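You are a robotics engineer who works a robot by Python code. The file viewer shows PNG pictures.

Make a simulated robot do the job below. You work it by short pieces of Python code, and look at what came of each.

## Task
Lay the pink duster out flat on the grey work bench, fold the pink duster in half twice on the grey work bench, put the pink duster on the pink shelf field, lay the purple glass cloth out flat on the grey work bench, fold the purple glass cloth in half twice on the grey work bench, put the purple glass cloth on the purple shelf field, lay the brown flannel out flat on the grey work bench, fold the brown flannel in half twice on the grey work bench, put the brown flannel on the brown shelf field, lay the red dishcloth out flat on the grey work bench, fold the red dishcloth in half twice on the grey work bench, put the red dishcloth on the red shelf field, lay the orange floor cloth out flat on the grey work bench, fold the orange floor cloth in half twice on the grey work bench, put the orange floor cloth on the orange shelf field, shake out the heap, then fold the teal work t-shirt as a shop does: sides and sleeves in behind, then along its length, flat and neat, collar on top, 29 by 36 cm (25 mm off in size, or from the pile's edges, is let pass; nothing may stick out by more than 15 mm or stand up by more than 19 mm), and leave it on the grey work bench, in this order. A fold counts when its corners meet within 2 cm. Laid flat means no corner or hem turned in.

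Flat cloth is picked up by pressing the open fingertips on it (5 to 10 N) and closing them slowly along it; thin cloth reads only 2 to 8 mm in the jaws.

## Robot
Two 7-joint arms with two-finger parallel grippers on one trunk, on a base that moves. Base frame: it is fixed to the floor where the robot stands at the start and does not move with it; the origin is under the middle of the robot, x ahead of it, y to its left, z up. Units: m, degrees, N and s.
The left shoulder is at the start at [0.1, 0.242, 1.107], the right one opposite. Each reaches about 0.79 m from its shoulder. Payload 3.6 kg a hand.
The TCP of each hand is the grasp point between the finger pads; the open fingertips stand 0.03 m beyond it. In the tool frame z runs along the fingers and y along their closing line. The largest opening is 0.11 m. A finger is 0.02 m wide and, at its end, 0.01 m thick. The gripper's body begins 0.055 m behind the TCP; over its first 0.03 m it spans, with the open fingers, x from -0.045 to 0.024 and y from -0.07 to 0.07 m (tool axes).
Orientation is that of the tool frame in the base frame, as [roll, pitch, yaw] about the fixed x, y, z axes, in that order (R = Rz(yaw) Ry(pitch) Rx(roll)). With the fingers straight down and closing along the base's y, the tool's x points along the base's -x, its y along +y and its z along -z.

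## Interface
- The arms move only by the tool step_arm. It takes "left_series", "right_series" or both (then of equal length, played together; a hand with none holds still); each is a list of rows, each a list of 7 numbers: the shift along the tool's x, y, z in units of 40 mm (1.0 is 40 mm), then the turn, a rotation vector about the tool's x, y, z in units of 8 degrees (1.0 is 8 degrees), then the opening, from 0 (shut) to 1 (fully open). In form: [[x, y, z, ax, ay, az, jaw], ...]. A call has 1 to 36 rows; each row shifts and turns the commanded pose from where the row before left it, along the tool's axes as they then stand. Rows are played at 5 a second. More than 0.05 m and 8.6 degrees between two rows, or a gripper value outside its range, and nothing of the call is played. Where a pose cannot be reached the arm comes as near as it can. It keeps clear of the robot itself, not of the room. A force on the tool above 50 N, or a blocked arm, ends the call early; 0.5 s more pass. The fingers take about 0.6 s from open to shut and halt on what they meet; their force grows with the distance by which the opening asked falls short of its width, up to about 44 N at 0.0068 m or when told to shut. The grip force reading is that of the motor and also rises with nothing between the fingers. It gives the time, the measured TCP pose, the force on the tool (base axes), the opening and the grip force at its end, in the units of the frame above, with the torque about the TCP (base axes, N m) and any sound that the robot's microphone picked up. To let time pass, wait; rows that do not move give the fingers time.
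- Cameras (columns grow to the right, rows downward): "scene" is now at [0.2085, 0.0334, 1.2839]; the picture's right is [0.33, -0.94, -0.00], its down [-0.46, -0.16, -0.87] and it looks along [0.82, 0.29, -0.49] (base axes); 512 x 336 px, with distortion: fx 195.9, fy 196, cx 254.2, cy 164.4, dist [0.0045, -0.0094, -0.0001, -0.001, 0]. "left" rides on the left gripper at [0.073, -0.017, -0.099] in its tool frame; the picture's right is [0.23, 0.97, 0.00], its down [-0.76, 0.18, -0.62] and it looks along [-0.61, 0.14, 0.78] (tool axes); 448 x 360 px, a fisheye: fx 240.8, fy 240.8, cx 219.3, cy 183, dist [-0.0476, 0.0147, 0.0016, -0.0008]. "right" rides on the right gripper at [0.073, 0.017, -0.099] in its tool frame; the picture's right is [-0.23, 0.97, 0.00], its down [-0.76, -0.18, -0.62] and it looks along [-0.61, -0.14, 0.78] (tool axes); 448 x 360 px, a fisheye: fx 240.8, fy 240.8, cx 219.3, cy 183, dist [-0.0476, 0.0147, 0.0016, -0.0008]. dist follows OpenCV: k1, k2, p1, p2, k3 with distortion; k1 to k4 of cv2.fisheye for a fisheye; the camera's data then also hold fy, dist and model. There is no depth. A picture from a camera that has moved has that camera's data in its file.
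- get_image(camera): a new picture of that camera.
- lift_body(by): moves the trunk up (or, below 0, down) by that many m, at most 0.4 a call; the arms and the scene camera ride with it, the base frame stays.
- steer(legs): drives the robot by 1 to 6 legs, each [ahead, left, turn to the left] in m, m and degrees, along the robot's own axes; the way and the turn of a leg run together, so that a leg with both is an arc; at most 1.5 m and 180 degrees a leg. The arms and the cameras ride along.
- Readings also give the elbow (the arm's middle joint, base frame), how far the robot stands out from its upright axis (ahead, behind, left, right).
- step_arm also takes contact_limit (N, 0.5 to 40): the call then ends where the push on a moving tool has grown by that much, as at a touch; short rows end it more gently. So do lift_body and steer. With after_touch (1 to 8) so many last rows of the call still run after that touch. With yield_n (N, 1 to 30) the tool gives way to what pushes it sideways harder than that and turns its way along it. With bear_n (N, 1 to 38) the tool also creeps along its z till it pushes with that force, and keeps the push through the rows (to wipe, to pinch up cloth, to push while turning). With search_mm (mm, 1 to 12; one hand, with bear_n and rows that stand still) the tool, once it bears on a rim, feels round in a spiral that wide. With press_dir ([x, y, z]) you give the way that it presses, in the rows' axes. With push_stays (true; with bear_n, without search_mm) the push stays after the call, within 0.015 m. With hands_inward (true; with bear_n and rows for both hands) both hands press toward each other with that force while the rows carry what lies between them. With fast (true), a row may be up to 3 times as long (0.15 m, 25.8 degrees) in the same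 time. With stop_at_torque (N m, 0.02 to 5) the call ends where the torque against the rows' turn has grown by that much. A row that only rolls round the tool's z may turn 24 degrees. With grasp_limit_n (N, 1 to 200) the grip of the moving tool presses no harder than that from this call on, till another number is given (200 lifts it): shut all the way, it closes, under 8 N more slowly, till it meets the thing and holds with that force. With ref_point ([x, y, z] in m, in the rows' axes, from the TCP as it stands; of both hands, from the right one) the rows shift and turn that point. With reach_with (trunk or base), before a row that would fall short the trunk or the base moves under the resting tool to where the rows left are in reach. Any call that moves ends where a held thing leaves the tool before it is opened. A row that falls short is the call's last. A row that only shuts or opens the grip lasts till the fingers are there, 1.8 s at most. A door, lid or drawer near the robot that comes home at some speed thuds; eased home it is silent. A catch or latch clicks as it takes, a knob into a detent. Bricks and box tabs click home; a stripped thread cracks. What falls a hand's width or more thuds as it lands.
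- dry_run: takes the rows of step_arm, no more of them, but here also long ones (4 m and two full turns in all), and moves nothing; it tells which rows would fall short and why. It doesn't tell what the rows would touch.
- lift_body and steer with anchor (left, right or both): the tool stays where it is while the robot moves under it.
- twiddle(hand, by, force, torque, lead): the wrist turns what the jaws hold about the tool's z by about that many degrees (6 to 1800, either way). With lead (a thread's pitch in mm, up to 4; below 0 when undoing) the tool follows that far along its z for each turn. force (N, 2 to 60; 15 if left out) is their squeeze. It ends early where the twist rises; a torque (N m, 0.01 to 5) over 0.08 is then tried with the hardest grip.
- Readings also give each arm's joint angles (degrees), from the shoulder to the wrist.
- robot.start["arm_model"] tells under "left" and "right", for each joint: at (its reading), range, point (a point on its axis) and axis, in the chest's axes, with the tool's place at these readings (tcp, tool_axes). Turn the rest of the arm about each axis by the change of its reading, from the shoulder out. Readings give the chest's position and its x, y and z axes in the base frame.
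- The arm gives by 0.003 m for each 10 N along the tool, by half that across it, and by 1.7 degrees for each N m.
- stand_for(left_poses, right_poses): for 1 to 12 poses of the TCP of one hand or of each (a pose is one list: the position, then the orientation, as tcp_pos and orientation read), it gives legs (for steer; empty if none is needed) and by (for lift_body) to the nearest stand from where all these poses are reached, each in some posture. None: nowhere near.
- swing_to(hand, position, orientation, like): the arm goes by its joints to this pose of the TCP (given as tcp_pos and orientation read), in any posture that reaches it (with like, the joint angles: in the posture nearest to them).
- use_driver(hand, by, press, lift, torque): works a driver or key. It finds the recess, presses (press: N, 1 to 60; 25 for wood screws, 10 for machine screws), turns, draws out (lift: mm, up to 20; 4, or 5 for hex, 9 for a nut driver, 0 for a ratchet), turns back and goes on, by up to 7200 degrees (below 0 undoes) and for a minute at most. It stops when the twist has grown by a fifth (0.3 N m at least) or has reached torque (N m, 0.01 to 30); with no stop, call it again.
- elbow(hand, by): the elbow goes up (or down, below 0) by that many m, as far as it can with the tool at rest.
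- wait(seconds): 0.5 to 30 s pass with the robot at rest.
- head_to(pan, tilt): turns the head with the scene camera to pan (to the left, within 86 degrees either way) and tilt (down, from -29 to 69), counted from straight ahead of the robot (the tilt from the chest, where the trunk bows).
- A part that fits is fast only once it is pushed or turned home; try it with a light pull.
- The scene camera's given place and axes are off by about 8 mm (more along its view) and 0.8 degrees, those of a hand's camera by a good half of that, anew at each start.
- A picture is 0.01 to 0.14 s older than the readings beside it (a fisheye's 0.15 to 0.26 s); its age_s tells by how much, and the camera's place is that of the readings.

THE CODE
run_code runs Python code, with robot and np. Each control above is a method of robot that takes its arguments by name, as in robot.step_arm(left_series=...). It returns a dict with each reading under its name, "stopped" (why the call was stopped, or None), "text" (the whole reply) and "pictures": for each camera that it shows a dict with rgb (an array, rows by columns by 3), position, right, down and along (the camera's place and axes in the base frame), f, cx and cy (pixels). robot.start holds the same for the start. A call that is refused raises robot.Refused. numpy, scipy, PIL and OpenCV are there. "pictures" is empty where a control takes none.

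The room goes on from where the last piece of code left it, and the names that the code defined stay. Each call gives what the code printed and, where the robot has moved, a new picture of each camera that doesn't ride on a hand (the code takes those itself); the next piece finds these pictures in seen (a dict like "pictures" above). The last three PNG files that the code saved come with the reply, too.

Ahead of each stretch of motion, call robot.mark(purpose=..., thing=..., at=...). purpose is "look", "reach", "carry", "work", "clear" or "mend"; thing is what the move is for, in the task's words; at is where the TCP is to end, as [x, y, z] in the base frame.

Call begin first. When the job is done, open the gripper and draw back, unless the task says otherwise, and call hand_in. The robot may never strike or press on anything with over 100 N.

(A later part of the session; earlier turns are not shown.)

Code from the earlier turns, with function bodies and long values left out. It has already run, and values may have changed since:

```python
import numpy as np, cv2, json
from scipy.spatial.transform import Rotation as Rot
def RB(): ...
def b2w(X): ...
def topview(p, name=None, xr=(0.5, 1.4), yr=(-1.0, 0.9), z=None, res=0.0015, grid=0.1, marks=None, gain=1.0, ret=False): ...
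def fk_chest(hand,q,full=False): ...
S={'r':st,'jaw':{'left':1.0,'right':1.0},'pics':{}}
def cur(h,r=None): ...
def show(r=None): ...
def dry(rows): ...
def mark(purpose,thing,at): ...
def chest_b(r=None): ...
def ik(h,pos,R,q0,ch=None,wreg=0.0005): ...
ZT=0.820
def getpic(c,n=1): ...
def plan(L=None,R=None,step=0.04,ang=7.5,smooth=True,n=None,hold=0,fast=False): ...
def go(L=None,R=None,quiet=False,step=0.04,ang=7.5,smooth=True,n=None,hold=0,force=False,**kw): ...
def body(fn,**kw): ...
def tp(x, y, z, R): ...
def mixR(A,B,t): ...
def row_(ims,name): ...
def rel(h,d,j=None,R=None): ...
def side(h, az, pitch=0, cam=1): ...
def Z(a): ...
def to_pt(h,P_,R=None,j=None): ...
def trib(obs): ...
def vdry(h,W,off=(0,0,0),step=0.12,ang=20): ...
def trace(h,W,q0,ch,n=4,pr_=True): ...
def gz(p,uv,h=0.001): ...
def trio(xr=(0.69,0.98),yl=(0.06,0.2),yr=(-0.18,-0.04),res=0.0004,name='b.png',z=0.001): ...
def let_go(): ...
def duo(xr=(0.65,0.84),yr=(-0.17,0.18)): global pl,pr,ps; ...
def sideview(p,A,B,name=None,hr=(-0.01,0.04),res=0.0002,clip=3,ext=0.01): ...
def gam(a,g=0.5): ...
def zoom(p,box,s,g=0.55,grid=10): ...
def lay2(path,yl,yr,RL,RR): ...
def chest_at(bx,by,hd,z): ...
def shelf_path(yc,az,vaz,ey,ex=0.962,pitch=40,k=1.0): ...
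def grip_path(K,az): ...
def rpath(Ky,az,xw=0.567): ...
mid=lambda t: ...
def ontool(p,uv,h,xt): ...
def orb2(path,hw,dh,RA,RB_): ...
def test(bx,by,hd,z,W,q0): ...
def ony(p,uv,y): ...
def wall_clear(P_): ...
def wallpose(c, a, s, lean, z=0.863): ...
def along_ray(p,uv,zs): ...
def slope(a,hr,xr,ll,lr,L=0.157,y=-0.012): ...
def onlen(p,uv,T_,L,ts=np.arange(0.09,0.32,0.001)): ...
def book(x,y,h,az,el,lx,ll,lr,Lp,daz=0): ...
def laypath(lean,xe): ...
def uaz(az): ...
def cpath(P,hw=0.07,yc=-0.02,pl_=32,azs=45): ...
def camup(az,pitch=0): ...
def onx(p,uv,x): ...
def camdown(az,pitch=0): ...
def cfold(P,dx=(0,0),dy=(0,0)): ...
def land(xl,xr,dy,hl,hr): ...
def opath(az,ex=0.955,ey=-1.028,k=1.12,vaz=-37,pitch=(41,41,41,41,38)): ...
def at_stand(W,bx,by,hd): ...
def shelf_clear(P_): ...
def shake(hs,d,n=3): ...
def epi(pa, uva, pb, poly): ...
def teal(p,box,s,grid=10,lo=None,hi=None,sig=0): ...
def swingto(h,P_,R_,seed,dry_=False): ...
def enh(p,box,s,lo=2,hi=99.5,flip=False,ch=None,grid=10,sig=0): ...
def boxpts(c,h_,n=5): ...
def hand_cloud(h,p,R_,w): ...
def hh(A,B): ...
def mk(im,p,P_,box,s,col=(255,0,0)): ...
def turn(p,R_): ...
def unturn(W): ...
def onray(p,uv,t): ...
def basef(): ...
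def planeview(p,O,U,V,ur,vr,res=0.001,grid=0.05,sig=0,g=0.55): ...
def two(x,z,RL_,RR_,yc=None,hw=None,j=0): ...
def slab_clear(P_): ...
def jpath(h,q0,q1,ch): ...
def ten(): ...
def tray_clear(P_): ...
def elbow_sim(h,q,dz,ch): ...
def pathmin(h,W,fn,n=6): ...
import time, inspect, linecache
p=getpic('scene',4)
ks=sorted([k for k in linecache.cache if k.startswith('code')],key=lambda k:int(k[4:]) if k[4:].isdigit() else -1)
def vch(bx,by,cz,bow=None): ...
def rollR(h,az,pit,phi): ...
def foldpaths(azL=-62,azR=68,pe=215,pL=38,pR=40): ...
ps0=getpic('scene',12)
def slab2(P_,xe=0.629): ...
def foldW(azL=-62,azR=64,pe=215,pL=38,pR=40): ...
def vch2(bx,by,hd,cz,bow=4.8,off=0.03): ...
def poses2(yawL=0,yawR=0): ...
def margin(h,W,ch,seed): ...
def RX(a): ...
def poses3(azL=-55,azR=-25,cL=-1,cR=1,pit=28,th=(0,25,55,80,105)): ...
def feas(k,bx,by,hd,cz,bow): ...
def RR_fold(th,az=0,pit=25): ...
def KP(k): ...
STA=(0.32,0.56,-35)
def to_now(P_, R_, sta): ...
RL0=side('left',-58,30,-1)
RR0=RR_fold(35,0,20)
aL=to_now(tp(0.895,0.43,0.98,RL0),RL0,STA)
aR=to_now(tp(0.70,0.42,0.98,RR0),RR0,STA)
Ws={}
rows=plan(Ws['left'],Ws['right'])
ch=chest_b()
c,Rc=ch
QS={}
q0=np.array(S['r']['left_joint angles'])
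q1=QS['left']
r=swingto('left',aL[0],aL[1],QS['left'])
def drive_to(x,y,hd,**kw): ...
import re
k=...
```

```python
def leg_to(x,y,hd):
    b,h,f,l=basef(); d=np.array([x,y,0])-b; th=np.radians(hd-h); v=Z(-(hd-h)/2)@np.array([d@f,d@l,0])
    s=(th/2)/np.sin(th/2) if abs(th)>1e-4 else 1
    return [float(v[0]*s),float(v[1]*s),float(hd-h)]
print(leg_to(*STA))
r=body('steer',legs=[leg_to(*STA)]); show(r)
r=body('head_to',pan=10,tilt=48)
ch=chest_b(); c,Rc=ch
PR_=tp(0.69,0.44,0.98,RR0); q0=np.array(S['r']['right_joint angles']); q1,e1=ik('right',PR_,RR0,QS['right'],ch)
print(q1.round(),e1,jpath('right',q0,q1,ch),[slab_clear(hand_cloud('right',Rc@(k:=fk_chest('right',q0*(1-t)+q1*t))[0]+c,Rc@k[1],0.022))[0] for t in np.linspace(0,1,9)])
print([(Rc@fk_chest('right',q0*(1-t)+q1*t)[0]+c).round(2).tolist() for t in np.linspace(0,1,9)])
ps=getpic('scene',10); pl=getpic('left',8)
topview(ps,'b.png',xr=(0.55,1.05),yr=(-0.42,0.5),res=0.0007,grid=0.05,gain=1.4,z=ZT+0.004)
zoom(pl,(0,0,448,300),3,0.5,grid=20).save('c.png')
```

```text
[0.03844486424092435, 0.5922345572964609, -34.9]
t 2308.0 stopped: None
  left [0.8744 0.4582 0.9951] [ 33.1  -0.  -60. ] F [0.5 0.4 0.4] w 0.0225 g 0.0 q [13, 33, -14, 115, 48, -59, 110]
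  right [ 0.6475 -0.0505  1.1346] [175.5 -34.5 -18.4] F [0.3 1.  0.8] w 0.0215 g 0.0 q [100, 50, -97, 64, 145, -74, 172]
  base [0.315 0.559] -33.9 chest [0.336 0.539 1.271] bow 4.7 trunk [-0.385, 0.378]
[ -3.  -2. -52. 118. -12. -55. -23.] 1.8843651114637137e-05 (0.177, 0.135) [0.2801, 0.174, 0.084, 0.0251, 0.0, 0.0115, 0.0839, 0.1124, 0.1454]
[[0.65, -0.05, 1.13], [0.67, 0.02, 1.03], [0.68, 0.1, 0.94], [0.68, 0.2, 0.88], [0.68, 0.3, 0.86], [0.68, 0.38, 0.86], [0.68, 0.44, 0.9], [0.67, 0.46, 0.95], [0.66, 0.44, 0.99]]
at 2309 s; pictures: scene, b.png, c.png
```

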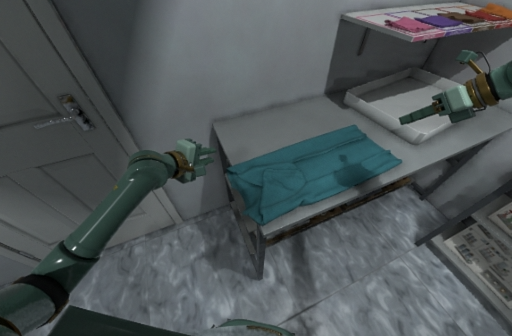

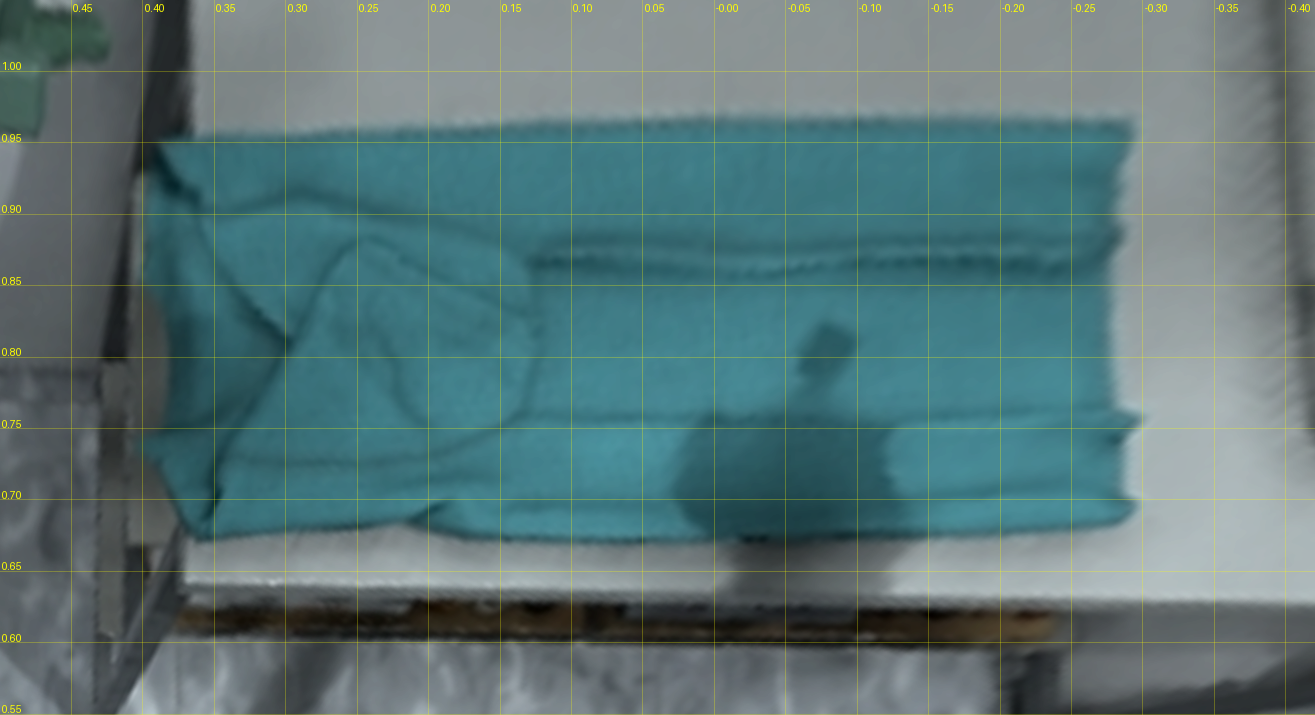

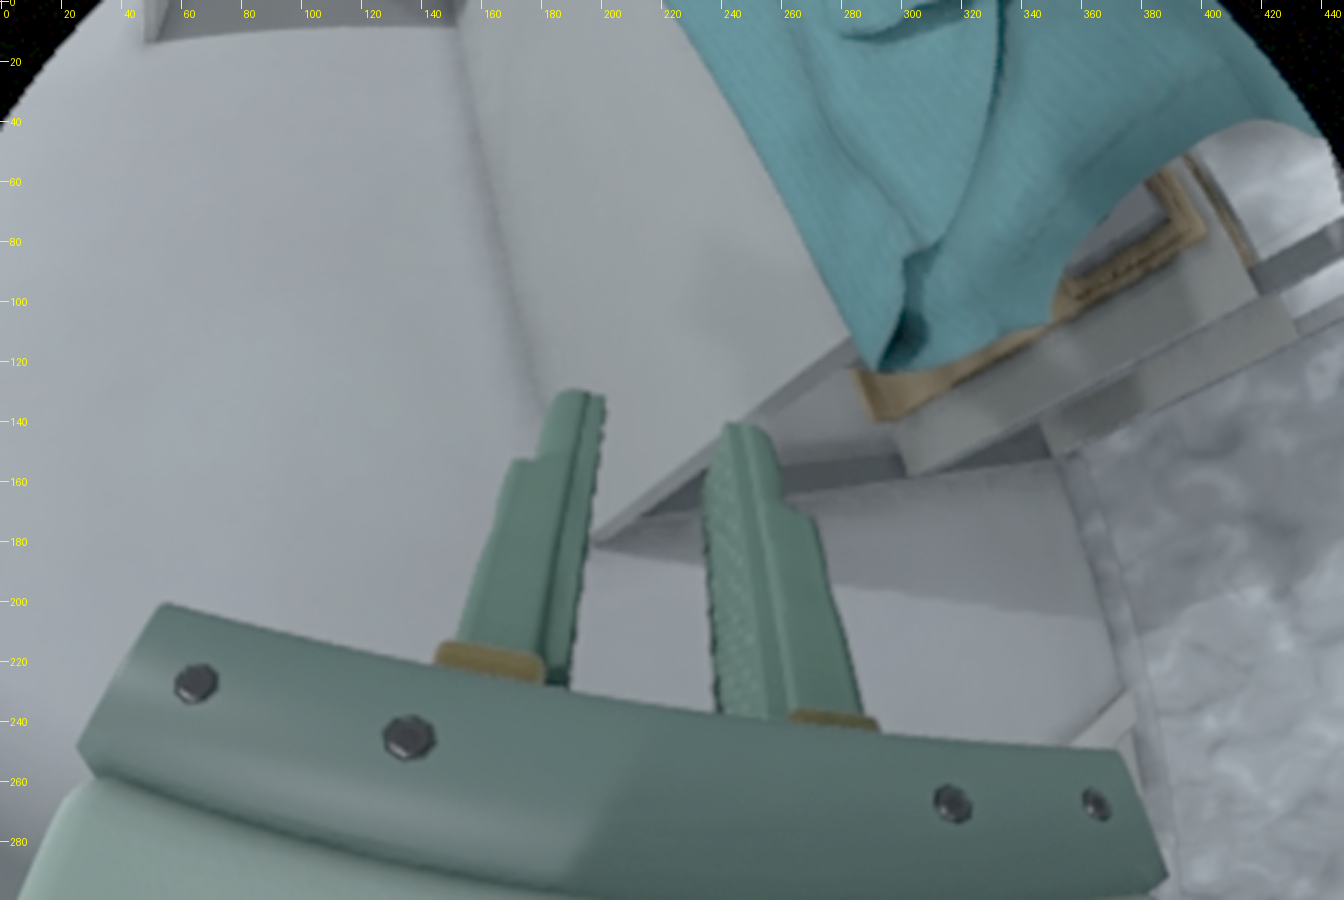

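```python
psA=ps; plA=pl
row_([zoom(ps,(215,150,305,240),8,0.5,grid=10),enh(ps,(215,150,305,240),8,sig=3,lo=4,hi=96)],'a.png')
W=[]; p0=cur('right')[0]
for t in np.linspace(0,1,7)[1:]:
    k=fk_chest('right',q0*(1-t)+q1*t); Pj=Rc@k[0]+c; P_=0.5*Pj+0.5*(p0*(1-t)+PR_*t); P_[2]=0.25*Pj[2]+0.75*(p0[2]*(1-t)+PR_[2]*t); R_=Rc@k[1]
    if t==1: P_,R_=PR_,RR0
    W.append((P_,R_,0.2+0.5*t))
WRin=W
print(pathmin('right',W,slab2),[hh((*cur('left'),0.7),w) for w in W])
Rg=RR_fold(35,0,20)
o=trace('right',[cur('right')]+W+[(tp(0.72,0.36,0.81,Rg),Rg),(tp(0.72,0.39,0.83,Rg),Rg),KP('a')[1]],q0,ch)
print(dry(plan(None,W)))
```

```text
[0.2268, 0.1794, 0.1472, 0.1412, 0.1371, 0.1173] [0.3951, 0.2759, 0.1931, 0.1177, 0.0964, 0.0729]
   [ 103   50 -103   65  148  -72  170] e 0.000 elbow [0.28 0.02 1.3 ]
   [ 101   45 -103   78  132  -74  141] e 0.000 elbow [0.31 0.03 1.29]
   [ 94  41 -99  94 114 -69 111] e 0.000 elbow [0.33 0.03 1.26]
   [ 87  37 -97 108  91 -59  84] e 0.000 elbow [0.35 0.04 1.23]
   [ 78  31 -99 118  54 -52  73] e 0.000 elbow [0.37 0.06 1.18]
   [  68   22 -102  121   19  -65   70] e 0.000 elbow [0.39 0.1  1.13]
   [  62   10 -109  118    9  -96   65] e 0.000 elbow [0.42 0.16 1.09]
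   [  58   10 -123   84  -19  -69   84] e 0.000 elbow [0.4  0.17 1.07]
   [  57    8 -121   88  -14  -73   80] e 0.000 elbow [0.41 0.18 1.07]
   [  96   36 -126  110    3  -33   70] e 0.000 elbow [0.35 0.04 1.26]
right hand would fall short: row 35 (row 35: the arm would meet the robot's body; short by 0.004 m and 6.0 degrees; the last pose is in reach with the trunk moved by 0.05 m; with reach_with the robot looks for a place from which the rows are in reach)
at 2309 s; pictures: scene, a.png
```

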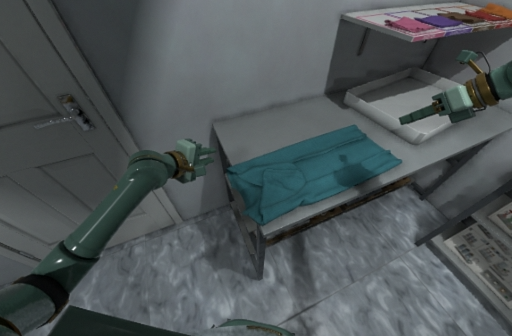

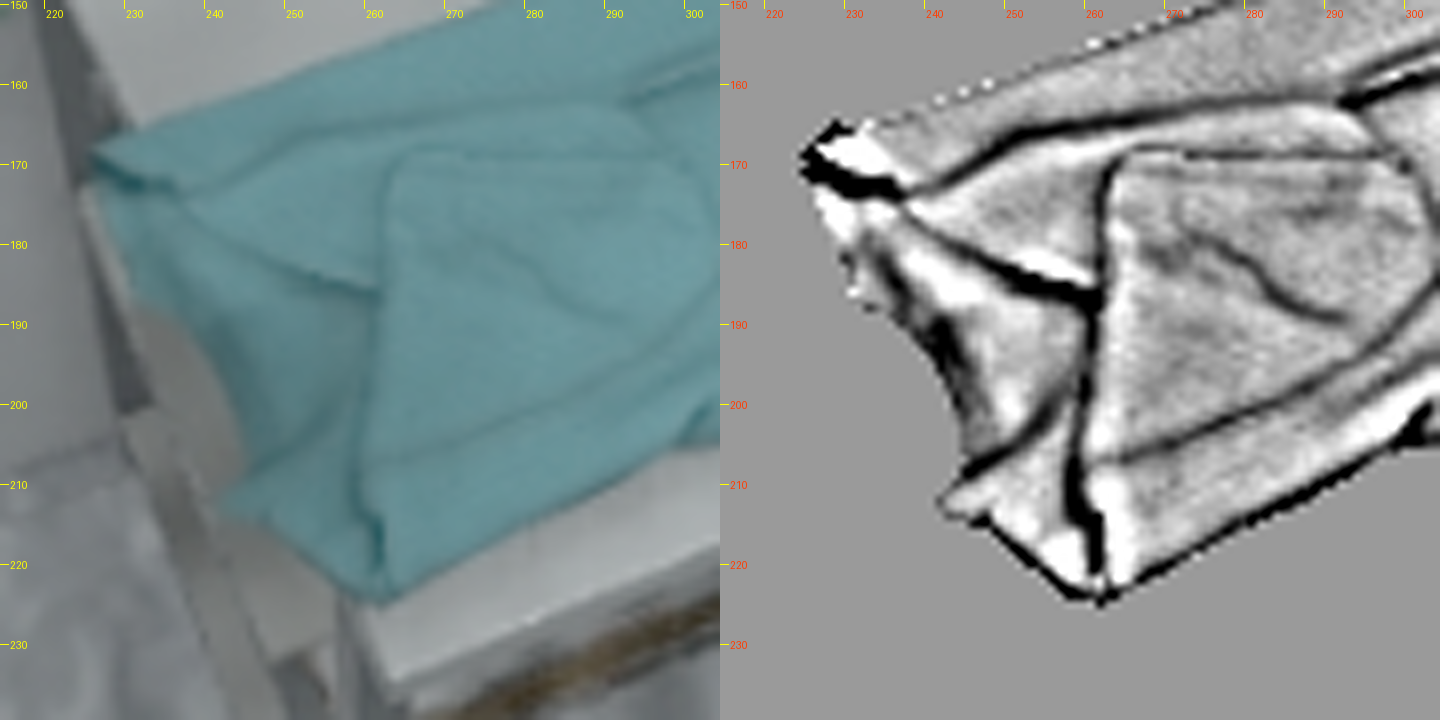

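```python
print('far corner',trib([(pl,(292,123)),(ps,(226,168.3))]))
print('far neck',trib([(pl,(350,106)),(ps,(231,187))]))
print('far shoulder pt',trib([(pl,(312,80)),(ps,(236.5,174))]))
print('near cuff',trib([(pl,(282,11)),(ps,(264,168.5))]))
print('near neck',trib([(ps0,(157.5,184.5)),(ps,(242,211.5))]),trib([(p,(151,217)),(ps,(242,211.5))]))
print('bench end',gz(pl,[(282,111),(250,137),(197,179)],0).round(3),gz(ps,[(231,165),(222,145),(259,226),(263,234.5)],0).round(3))
print('near flap edge',gz(ps,[(262,224),(261.5,217),(259,211),(259,207),(261,190)],0.015).round(3))
def posew(P_,R_): return [float(x) for x in b2w(P_)]+[float(x) for x in Rot.from_matrix(RB()@R_).as_euler('xyz',degrees=True)]
for nm,ps_ in(('pre',[(PR_,RR0)]),('grasp',[(tp(0.72,0.36,0.81,Rg),Rg),(tp(0.72,0.39,0.83,Rg),Rg)]),('a',[KP('a')[1]])):
    print(nm,robot.stand_for(right_poses=[posew(*x) for x in ps_])['text'][:300])
```

```text
far corner (array([0.9422, 0.3919, 0.8325]), array([0.1, 0. ]))
far neck (array([0.8812, 0.3973, 0.786 ]), array([0.4, 0.1]))
far shoulder pt (array([0.8856, 0.3682, 0.8448]), array([2.1, 0.6]))
near cuff (array([0.8743, 0.2572, 0.8351]), array([2. , 0.6]))
near neck (array([0.7448, 0.4025, 0.8164]), array([0.7, 0.9])) (array([0.7405, 0.4008, 0.8151]), array([2.3, 2.1]))
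bench end [[0.959 0.365 0.82 ]
 [1.036 0.366 0.82 ]
 [1.248 0.364 0.82 ]] [[0.962 0.365 0.82 ]
 [1.094 0.362 0.82 ]
 [0.675 0.371 0.82 ]
 [0.645 0.371 0.82 ]]
near flap edge [[0.671 0.363 0.835]
 [0.694 0.354 0.835]
 [0.717 0.352 0.835]
 [0.73  0.346 0.835]
 [0.79  0.31  0.835]]
pre legs: []
by: 0.1
grasp legs: []
by: 0.0
a legs: []
by: 0.0
at 2309 s; pictures: scene
```

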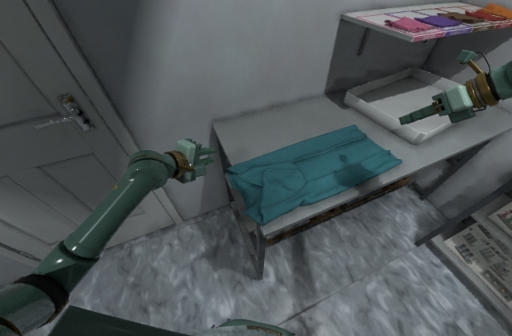

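```python
def up_dir(R_):
    n=R_[:,1].copy(); return n if n[2]>0 else -n
def utip(h,P_,R_,w):
    # pose that puts the inner face of the upper fingertip at P_
    return to_pt(h,np.array(P_)-up_dir(R_)*w/2,R_,w/0.11)
def slab3(P_):
    ye=0.370-(P_[:,0]-0.65)*0.013; d=np.maximum(0,np.stack([0.643-P_[:,0],P_[:,1]-ye,np.maximum(P_[:,2]-0.82,0.80-P_[:,2])],1))
    e=np.maximum(0,np.stack([np.maximum(0.685-P_[:,0],P_[:,0]-0.73),np.maximum(0.325-P_[:,1],P_[:,1]-0.365),P_[:,2]-0.80],1))
    return round(float(min(np.linalg.norm(d,axis=1).min(),np.linalg.norm(e,axis=1).min())),4)
RgR=RR_fold(38,3,25); RgL=side('left',-60,32,-1)
print(up_dir(RgR).round(2),up_dir(RgL).round(2))
wg=0.085
Rt=RR_fold(45,14,32)
qf_,e=ik('right',*utip('right',(0.69,0.335,0.94),Rt,wg)[:2],[20,10,-60,110,10,-55,0],ch); print(qf_.round(),e)
PRe=utip('right',(0.69,0.335,0.94),Rt,wg)
W=[]; p0=cur('right')[0]
for t in np.linspace(0,1,6)[1:]:
    k=fk_chest('right',q0*(1-t)+qf_*t); Pj=Rc@k[0]+c; P_=0.3*Pj+0.7*(p0*(1-t)+PRe[0]*t); P_[2]=0.1*Pj[2]+0.9*(p0[2]*(1-t)+PRe[0][2]*t); R_=Rc@k[1]
    if t==1: P_,R_=PRe[:2]
    W.append((P_,R_,0.2+(wg/0.11-0.2)*t))
WR=W+[utip('right',(0.688,0.348,0.868),RgR,wg),utip('right',(0.712,0.333,0.852),RgR,wg),utip('right',(0.712,0.333,0.829),RgR,wg),utip('right',(0.712,0.375,0.829),RgR,wg)]
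print(pathmin('right',WR,slab3)); trace('right',[cur('right')]+WR,q0,ch)
print(vdry('right',WR))
WL=[utip('left',(0.885,0.425,0.875),RgL,wg),utip('left',(0.915,0.352,0.855),RgL,wg),utip('left',(0.915,0.352,0.829),RgL,wg),utip('left',(0.915,0.372,0.829),RgL,wg)]
print(pathmin('left',WL,slab3)); trace('left',[cur('left')]+WL,S['r']['left_joint angles'],ch); print(vdry('left',WL))
print([hh(a,b) for a,b in zip(WL,WR[-4:])])
```

```text
[ 0.36 -0.6   0.71] [ 0.26 -0.46  0.85]
[ 22.  27. -60. 118.  22. -55.  -5.] 4.753733734933471e-06
[0.2298, 0.1791, 0.1356, 0.1125, 0.0589, 0.0177, 0.0025, 0.0025, 0.0034]
   [ 103   50 -103   65  148  -72  170] e 0.000 elbow [0.28 0.02 1.3 ]
   [ 101   48 -102   81  130  -72  140] e 0.000 elbow [0.29 0.02 1.29]
   [ 94  46 -99  96 111 -67 107] e 0.000 elbow [0.3  0.03 1.26]
   [ 86  44 -99 110  86 -58  76] e 0.000 elbow [0.31 0.03 1.23]
   [  76   39 -102  118   48  -50   57] e 0.000 elbow [0.32 0.05 1.18]
   [  63   31 -107  118    6  -56   48] e 0.000 elbow [0.34 0.08 1.12]
   [  46   23 -105  101  -19  -62   59] e 0.000 elbow [0.32 0.14 1.04]
   [  48   21 -105   94  -21  -56   61] e 0.000 elbow [0.34 0.14 1.04]
   [  46   19 -105   89  -26  -54   64] e 0.000 elbow [0.34 0.16 1.04]
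   [  43   14 -105   88  -23  -58   62] e 0.000 elbow [0.34 0.18 1.02]
every row is in reach
[0.0763, 0.0256, 0.009, 0.009]
   [ 13  33 -14 115  49 -59 110] e 0.000 elbow [0.63 0.83 1.01]
   [  8  32 -22  96  46 -33  90] e 0.000 elbow [0.61 0.83 1.  ]
   [ 21  22 -28  78  46 -30  85] e 0.000 elbow [0.63 0.76 0.99]
   [ 23  22 -31  71  48 -24  80] e 0.000 elbow [0.64 0.75 1.  ]
   [ 21  25 -32  74  50 -23  80] e 0.000 elbow [0.64 0.77 1.  ]
every row is in reach
[0.1378, 0.0942, 0.0937, 0.0791]
at 2309 s; pictures: scene
```

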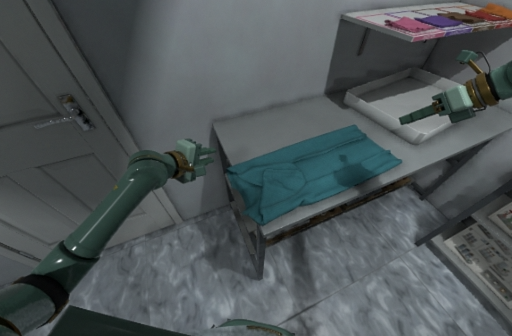

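```python
RgR=RR_fold(42,3,25); wg=0.088
WR=W+[utip('right',(0.682,0.35,0.875),RgR,wg)]
WLp=[utip('left',(0.885,0.425,0.875),RgL,wg)]
print(pathmin('right',WR,slab3))
mark('reach','teal work t-shirt',WR[-1][0])
r=go(L=WLp,R=WR,hold=1)
ps=getpic('scene',10); pl=getpic('left',8); pr=getpic('right',8)
row_([zoom(pl,(100,0,448,260),2.3,0.5,grid=20),zoom(pr,(60,0,408,260),2.3,0.5,grid=20)],'c.png')
zoom(ps,(180,130,340,290),6,0.5,grid=20).save('a.png')
```

```text
[0.2298, 0.1791, 0.1356, 0.1125, 0.0589, 0.0258]
t 2317.3 stopped: None
  left [0.861  0.4677 0.8543] [ 30.    0.1 -58. ] F [ 0.4  0.2 -0.5] w 0.0878 g 0.1 q [8, 31, -22, 96, 46, -33, 89]
  right [0.6397 0.3747 0.8574] [ 72.1  37.3 -57.9] F [ 0.1 -0.2 -0.6] w 0.0878 g 0.1 q [41, 24, -99, 104, -19, -61, 56]
  base [0.314 0.559] -33.9 chest [0.337 0.539 1.271] bow 4.8 trunk [-0.385, 0.378]
at 2317 s; pictures: scene, c.png, a.png
```

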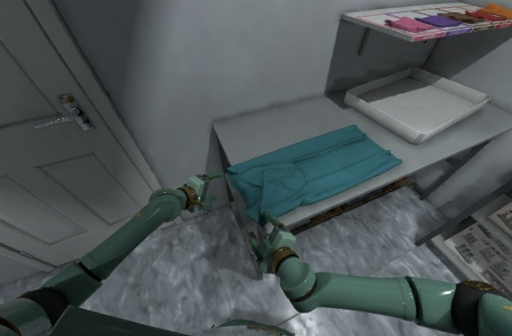

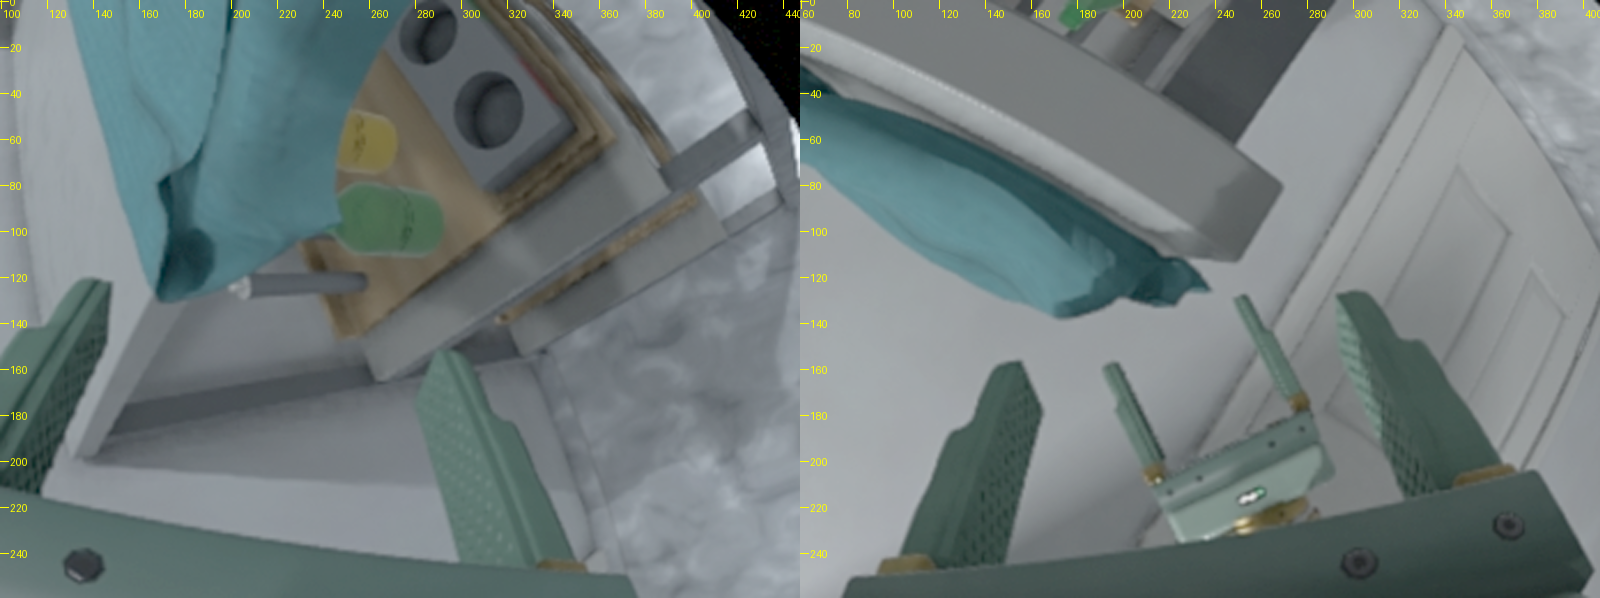

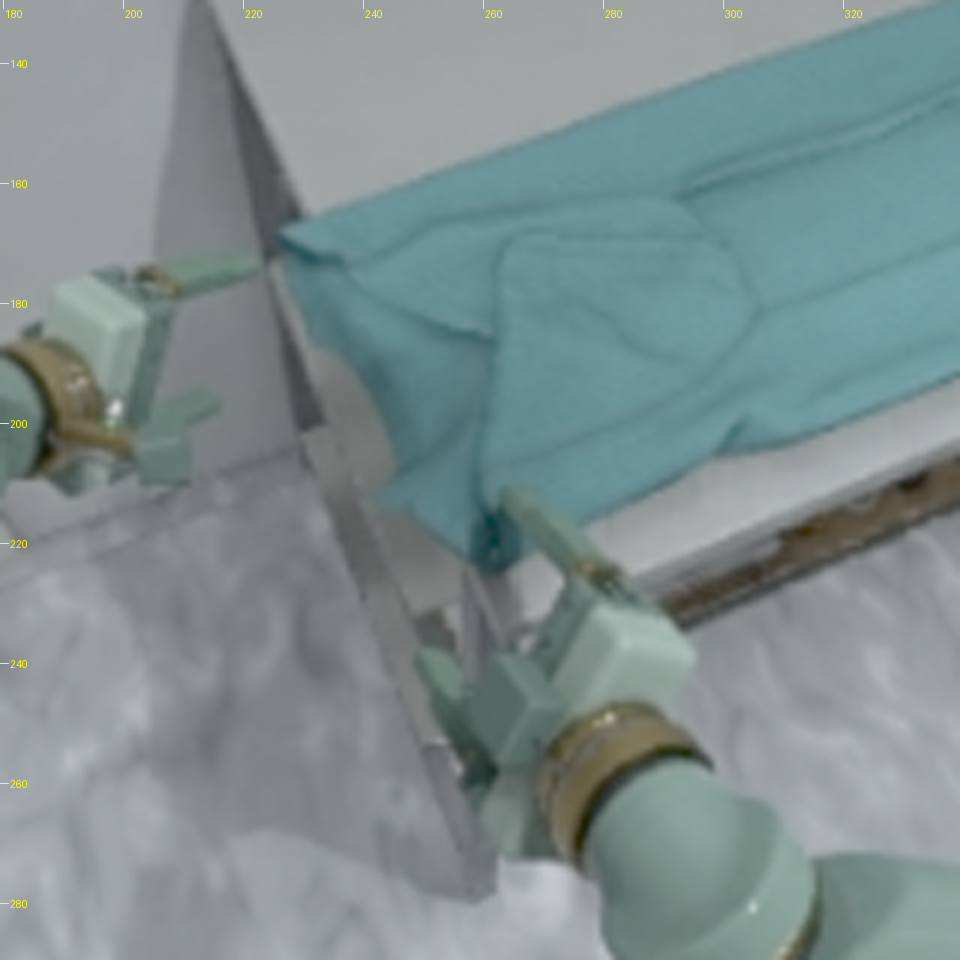

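```python
def FP(y,h,tl,tr,azr,pr_,azl=-60,xL=0.912,xR=0.712):
    a=RX(tl)@side('left',azl,32,-1); b=RR_fold(tr,azr,pr_)
    return (tp(xL,y,ZT+h,a),a),(tp(xR,y,ZT+h,b),b)
def simrun(seq,q0s,pr_=True):
    q=dict(q0s); prev=None
    for (sta,A,B) in seq:
        out=[]
        for h,T_ in(('left',A),('right',B)):
            e=0
            if prev is None: q[h],e=ik(h,T_[0],T_[1],q[h],vch2(*sta,1.271))
            else:
                T0=prev[1 if h=='left' else 2]
                for s in(0.25,0.5,0.75,1):
                    st=np.array(prev[0])*(1-s)+np.array(sta)*s
                    q[h],e1=ik(h,T0[0]*(1-s)+T_[0]*s,mixR(T0[1],T_[1],s),q[h],vch2(*st,1.271)); e=max(e,e1)
            out.append('%s e%.3f'%(np.round(q[h]).astype(int).tolist(),e))
        prev=(sta,A,B)
        if pr_: print(np.round(sta,2),np.round(A[0]+0.03*A[1][:,2],2)[1:],*out,'gap',hh((*A,0.03),(*B,0.03)))
    return q
sA=(0.314,0.559,-34); sB=(0.32,0.27,-34); sC=(0.34,-0.07,-34)
k0=FP(0.372,0.01,0,42,3,25); k1=FP(0.225,0.15,20,70,12,32); k2=FP(0.078,0.285,40,92,18,32,-55); k3=FP(0.02,0.262,52,103,18,34,-55); k4=FP(-0.085,0.165,70,118,18,36,-55); k5=FP(-0.225,0.018,92,135,15,40,-55)
q0s={h:np.array(S['r'][h+'_joint angles']) for h in('left','right')}
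_=simrun([(sA,cur('left'),cur('right')),(sA,*k0),(sA,*k1),(sB,*k1),(sB,*k2),(sB,*k3),(sC,*k3),(sC,*k4),(sC,*k5)],q0s)
print()
q0s['right']=elbow_sim('right',q0s['right'],-0.06,chest_b())[0]
_=simrun([(sA,cur('left'),cur('right')),(sA,*k0),(sA,*k1),(sB,*k1),(sB,*k2),(sB,*k3),(sC,*k3),(sC,*k4),(sC,*k5)],q0s)
```

```text
[  0.31   0.56 -34.  ] [0.45 0.84] [7, 31, -22, 96, 46, -33, 90] e0.000 [42, 25, -99, 104, -19, -60, 56] e0.000 gap 0.1336
[  0.31   0.56 -34.  ] [0.37 0.83] [22, 22, -27, 79, 46, -32, 86] e0.000 [44, 19, -99, 93, -19, -54, 57] e0.000 gap 0.0884
[  0.31   0.56 -34.  ] [0.22 0.97] [50, -2, -27, 68, 34, -81, 109] e0.000 [74, 44, -99, 111, 24, -32, 50] e0.000 gap 0.0882
[  0.32   0.27 -34.  ] [0.22 0.97] [14, 29, -2, 117, 63, -96, 104] e0.000 [54, 4, -95, 112, 22, -84, 71] e0.000 gap 0.0882
[  0.32   0.27 -34.  ] [0.08 1.1 ] [57, 8, -26, 95, 73, -150, 144] e0.000 [68, 29, -74, 129, 54, -74, 69] e0.000 gap 0.0822
[  0.32   0.27 -34.  ] [0.02 1.08] [67, 0, -37, 71, 64, -142, 139] e0.000 [65, 37, -71, 125, 58, -65, 67] e0.000 gap 0.0825
[  0.34  -0.07 -34.  ] [0.02 1.08] [30, 58, -11, 132, 108, -150, 150] e0.000 [61, -21, -90, 109, 44, -107, 110] e0.002 gap 0.0825
[  0.34  -0.07 -34.  ] [-0.08  0.98] [53, 40, -56, 110, 101, -162, 167] e0.000 [56, 1, -94, 115, 32, -88, 115] e0.000 gap 0.083
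[  0.34  -0.07 -34.  ] [-0.22  0.84] [64, -15, -79, 11, 55, -106, 118] e0.001 [49, 21, -97, 103, 14, -54, 120] e0.000 gap 0.0844

[  0.31   0.56 -34.  ] [0.45 0.84] [7, 31, -22, 96, 46, -33, 90] e0.000 [10, 20, -60, 104, -18, -39, 10] e0.000 gap 0.1336
[  0.31   0.56 -34.  ] [0.37 0.83] [22, 22, -27, 79, 46, -32, 86] e0.000 [16, 14, -61, 93, -17, -35, 10] e0.000 gap 0.0884
[  0.31   0.56 -34.  ] [0.22 0.97] [50, -2, -27, 68, 34, -81, 109] e0.000 [42, 39, -58, 111, 48, -47, 11] e0.000 gap 0.0882
[  0.32   0.27 -34.  ] [0.22 0.97] [14, 29, -2, 117, 63, -96, 104] e0.000 [25, 0, -71, 112, 13, -80, 35] e0.000 gap 0.0882
[  0.32   0.27 -34.  ] [0.08 1.1 ] [57, 8, -26, 95, 73, -150, 144] e0.000 [34, 6, -39, 129, 59, -102, 43] e0.000 gap 0.0822
[  0.32   0.27 -34.  ] [0.02 1.08] [67, 0, -37, 71, 64, -142, 139] e0.000 [32, 11, -31, 125, 65, -99, 44] e0.000 gap 0.0825
[  0.34  -0.07 -34.  ] [0.02 1.08] [30, 58, -11, 132, 108, -150, 150] e0.000 [61, -21, -90, 109, 44, -107, 110] e0.002 gap 0.0825
[  0.34  -0.07 -34.  ] [-0.08  0.98] [53, 40, -56, 110, 101, -162, 167] e0.000 [56, 1, -94, 115, 32, -88, 115] e0.000 gap 0.083
[  0.34  -0.07 -34.  ] [-0.22  0.84] [64, -15, -79, 11, 55, -106, 118] e0.001 [49, 21, -97, 103, 14, -54, 120] e0.000 gap 0.0844
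at 2317 s; pictures: none, as the robot has not moved
```

```python
WL=[utip('left',(0.905,0.385,0.868),RgL,wg),utip('left',(0.916,0.354,0.856),RgL,wg),utip('left',(0.916,0.354,0.834),RgL,wg)]
WR=[utip('right',(0.70,0.341,0.872),RgR,wg),utip('right',(0.710,0.337,0.862),RgR,wg),utip('right',(0.710,0.337,0.841),RgR,wg)]
print(pathmin('left',WL,slab3),pathmin('right',WR,slab3))
r=go(L=WL,R=WR,step=0.015,hold=2)
def upt(h):
    p_,R_=cur(h); return p_+0.03*R_[:,2]+up_dir(R_)*S['r'][h+'_grip_width']/2
print(upt('left'),upt('right'))
ps=getpic('scene',10); pl=getpic('left',8); pr=getpic('right',8)
row_([zoom(pl,(80,40,380,260),2.6,0.5,grid=20),zoom(pr,(60,40,360,260),2.6,0.5,grid=20)],'c.png')
zoom(ps,(200,140,320,260),7,0.5,grid=20).save('a.png')
```

```text
[0.049, 0.0292, 0.0133] [0.0217, 0.0161, 0.0156]
t 2319.3 stopped: None
  left [0.891 0.398 0.812] [ 30.  -0. -58.] F [-0.3  0.3  0. ] w 0.0878 g 0.1 q [22, 22, -30, 72, 48, -25, 80]
  right [0.6676 0.3669 0.8244] [ 72.   37.3 -58. ] F [-0.5  0.3  0.2] w 0.0878 g 0.1 q [42, 20, -99, 92, -24, -53, 60]
  base [0.314 0.559] -33.9 chest [0.336 0.541 1.272] bow 4.7 trunk [-0.385, 0.378]
[0.91538985 0.35583172 0.83333173] [0.70992496 0.33956544 0.84136883]
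at 2320 s; pictures: scene, c.png, a.png
```

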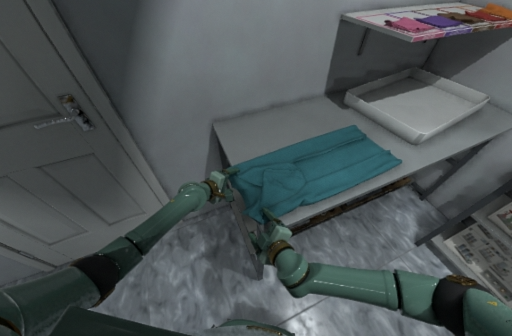

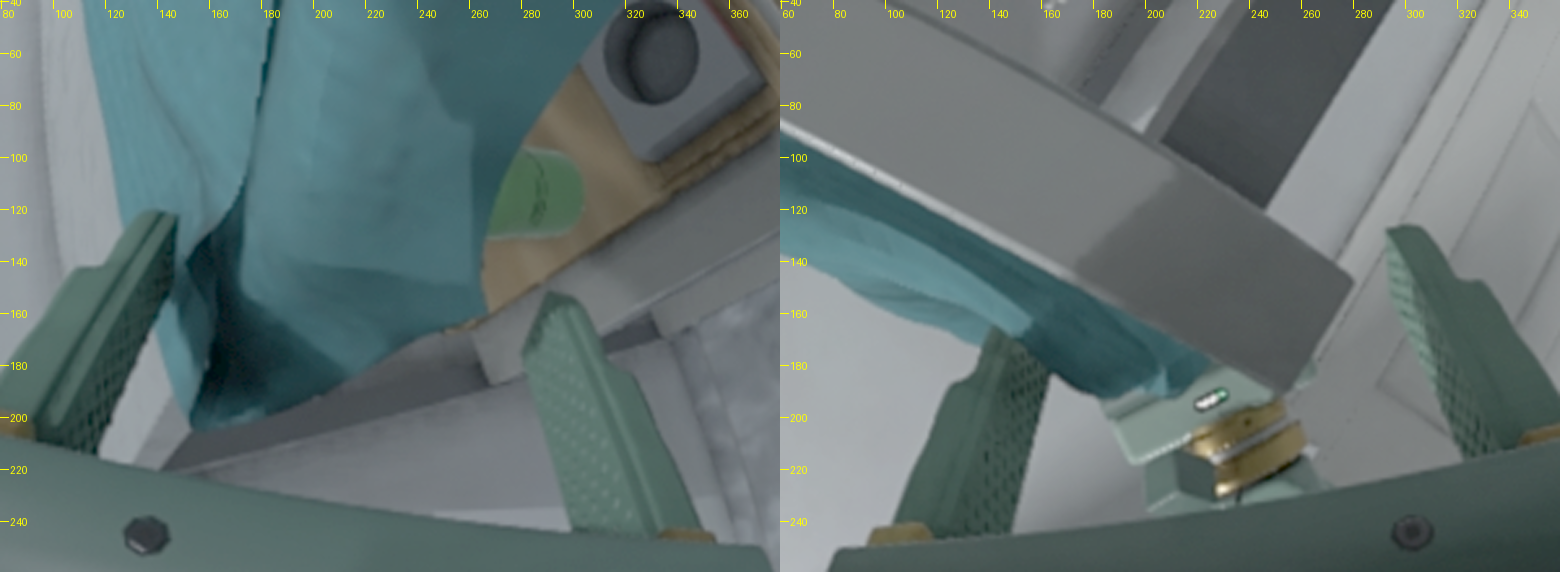

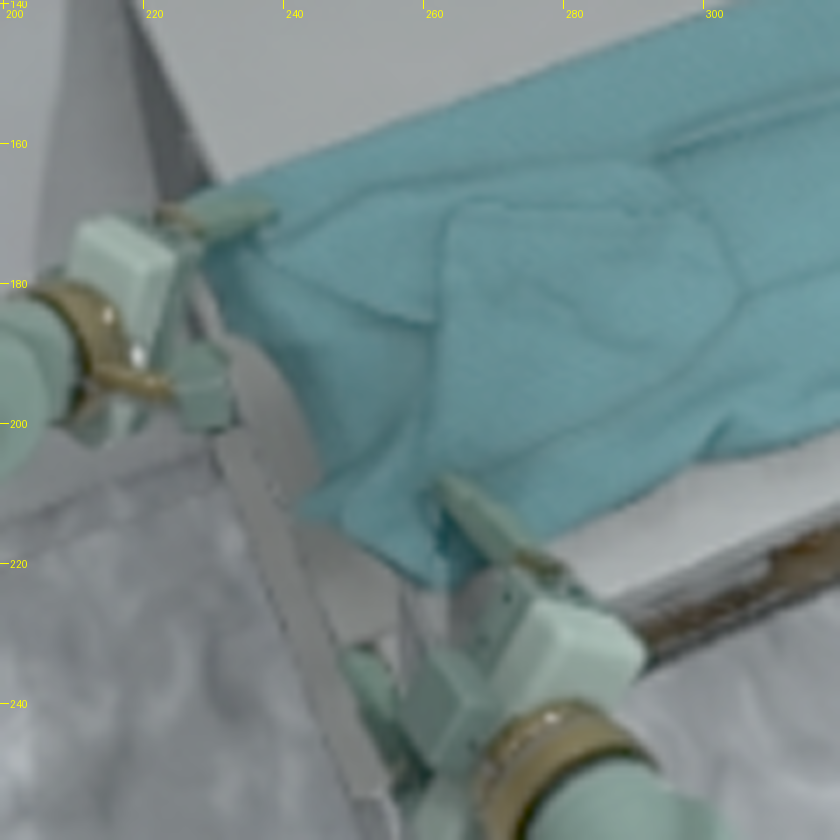

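```python
r=go(L=[rel('left',[0,0,-0.0075])],R=[rel('right',[0,-0.002,-0.0095])],n=3,smooth=False,hold=2,contact_limit=4)
print(upt('left'),upt('right'))
```

```text
t 2321.1 stopped: None
  left [0.8916 0.3976 0.8048] [ 30.  -0. -58.] F [0.3 0.5 0.1] w 0.0879 g 0.8 q [22, 22, -32, 70, 49, -23, 78]
  right [0.6669 0.3629 0.8143] [ 72.   37.3 -58. ] F [-0.6 -0.   0.7] w 0.0879 g 0.1 q [42, 20, -100, 90, -26, -52, 63]
  base [0.314 0.559] -33.9 chest [0.336 0.541 1.272] bow 4.7 trunk [-0.385, 0.378]
[0.91593617 0.35535509 0.82617414] [0.70919688 0.33557119 0.83130256]
at 2321 s; pictures: scene
```

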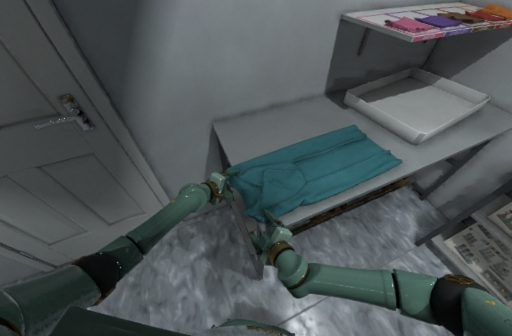

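```python
r=go(L=[rel('left',[0,0,-0.0025])],R=[rel('right',[0,0,-0.0022])],n=1,smooth=False,hold=3,contact_limit=5)
print(upt('left'),upt('right'))
```

```text
t 2322.7 stopped: None
  left [0.8915 0.3966 0.8028] [ 30.    0.1 -58.3] F [0.2 1.  2.5] w 0.0875 g 1.7 q [22, 22, -32, 70, 49, -22, 78]
  right [0.6683 0.363  0.814 ] [ 72.2  37.3 -58.1] F [ 0.9 -0.5  1.5] w 0.0881 g 0.4 q [42, 20, -100, 89, -27, -52, 63]
  base [0.314 0.559] -33.9 chest [0.336 0.541 1.272] bow 4.7 trunk [-0.385, 0.378]
[0.91573332 0.35452678 0.8242588 ] [0.71076125 0.33566501 0.83113772]
at 2323 s; pictures: scene
```

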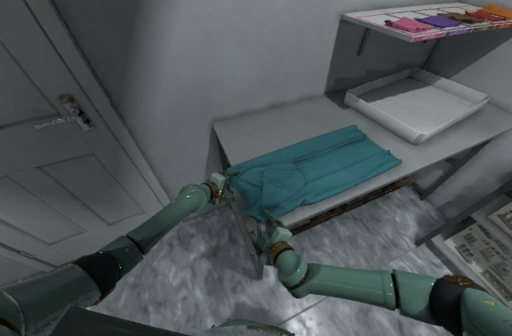

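```python
mark('work','teal work t-shirt',cur('right')[0]+[0,0.04,0])
r=go(L=[rel('left',[0,0.001,-0.001]),rel('left',[0,0.0165,-0.001])],R=[rel('right',[0,0.002,-0.002]),rel('right',[0,0.040,-0.002])],n=7,hold=2)
print(upt('left'),upt('right'))
ps=getpic('scene',10); pl=getpic('left',8); pr=getpic('right',8)
row_([zoom(pl,(80,40,380,260),2.6,0.5,grid=20),zoom(pr,(60,40,360,260),2.6,0.5,grid=20)],'c.png')
zoom(ps,(200,140,320,260),7,0.5,grid=20).save('a.png')
topview(ps,'b.png',xr=(0.55,1.05),yr=(-0.42,0.5),res=0.0007,grid=0.05,gain=1.4,z=ZT+0.004)
```

```text
t 2324.8 stopped: None
  left [0.8904 0.4142 0.802 ] [ 30.   -0.  -58.4] F [0.  0.4 2.4] w 0.0875 g 1.3 q [21, 24, -32, 72, 51, -21, 77]
  right [0.669  0.4041 0.812 ] [ 72.3  37.4 -58.5] F [ 0.2 -2.2  4. ] w 0.0881 g 1.1 q [38, 15, -99, 87, -26, -56, 61]
  base [0.314 0.559] -33.9 chest [0.335 0.541 1.272] bow 4.7 trunk [-0.385, 0.378]
[0.9146112  0.37222141 0.82354348] [0.71126188 0.37661679 0.82938484]
at 2325 s; pictures: scene, c.png, a.png, b.png
```

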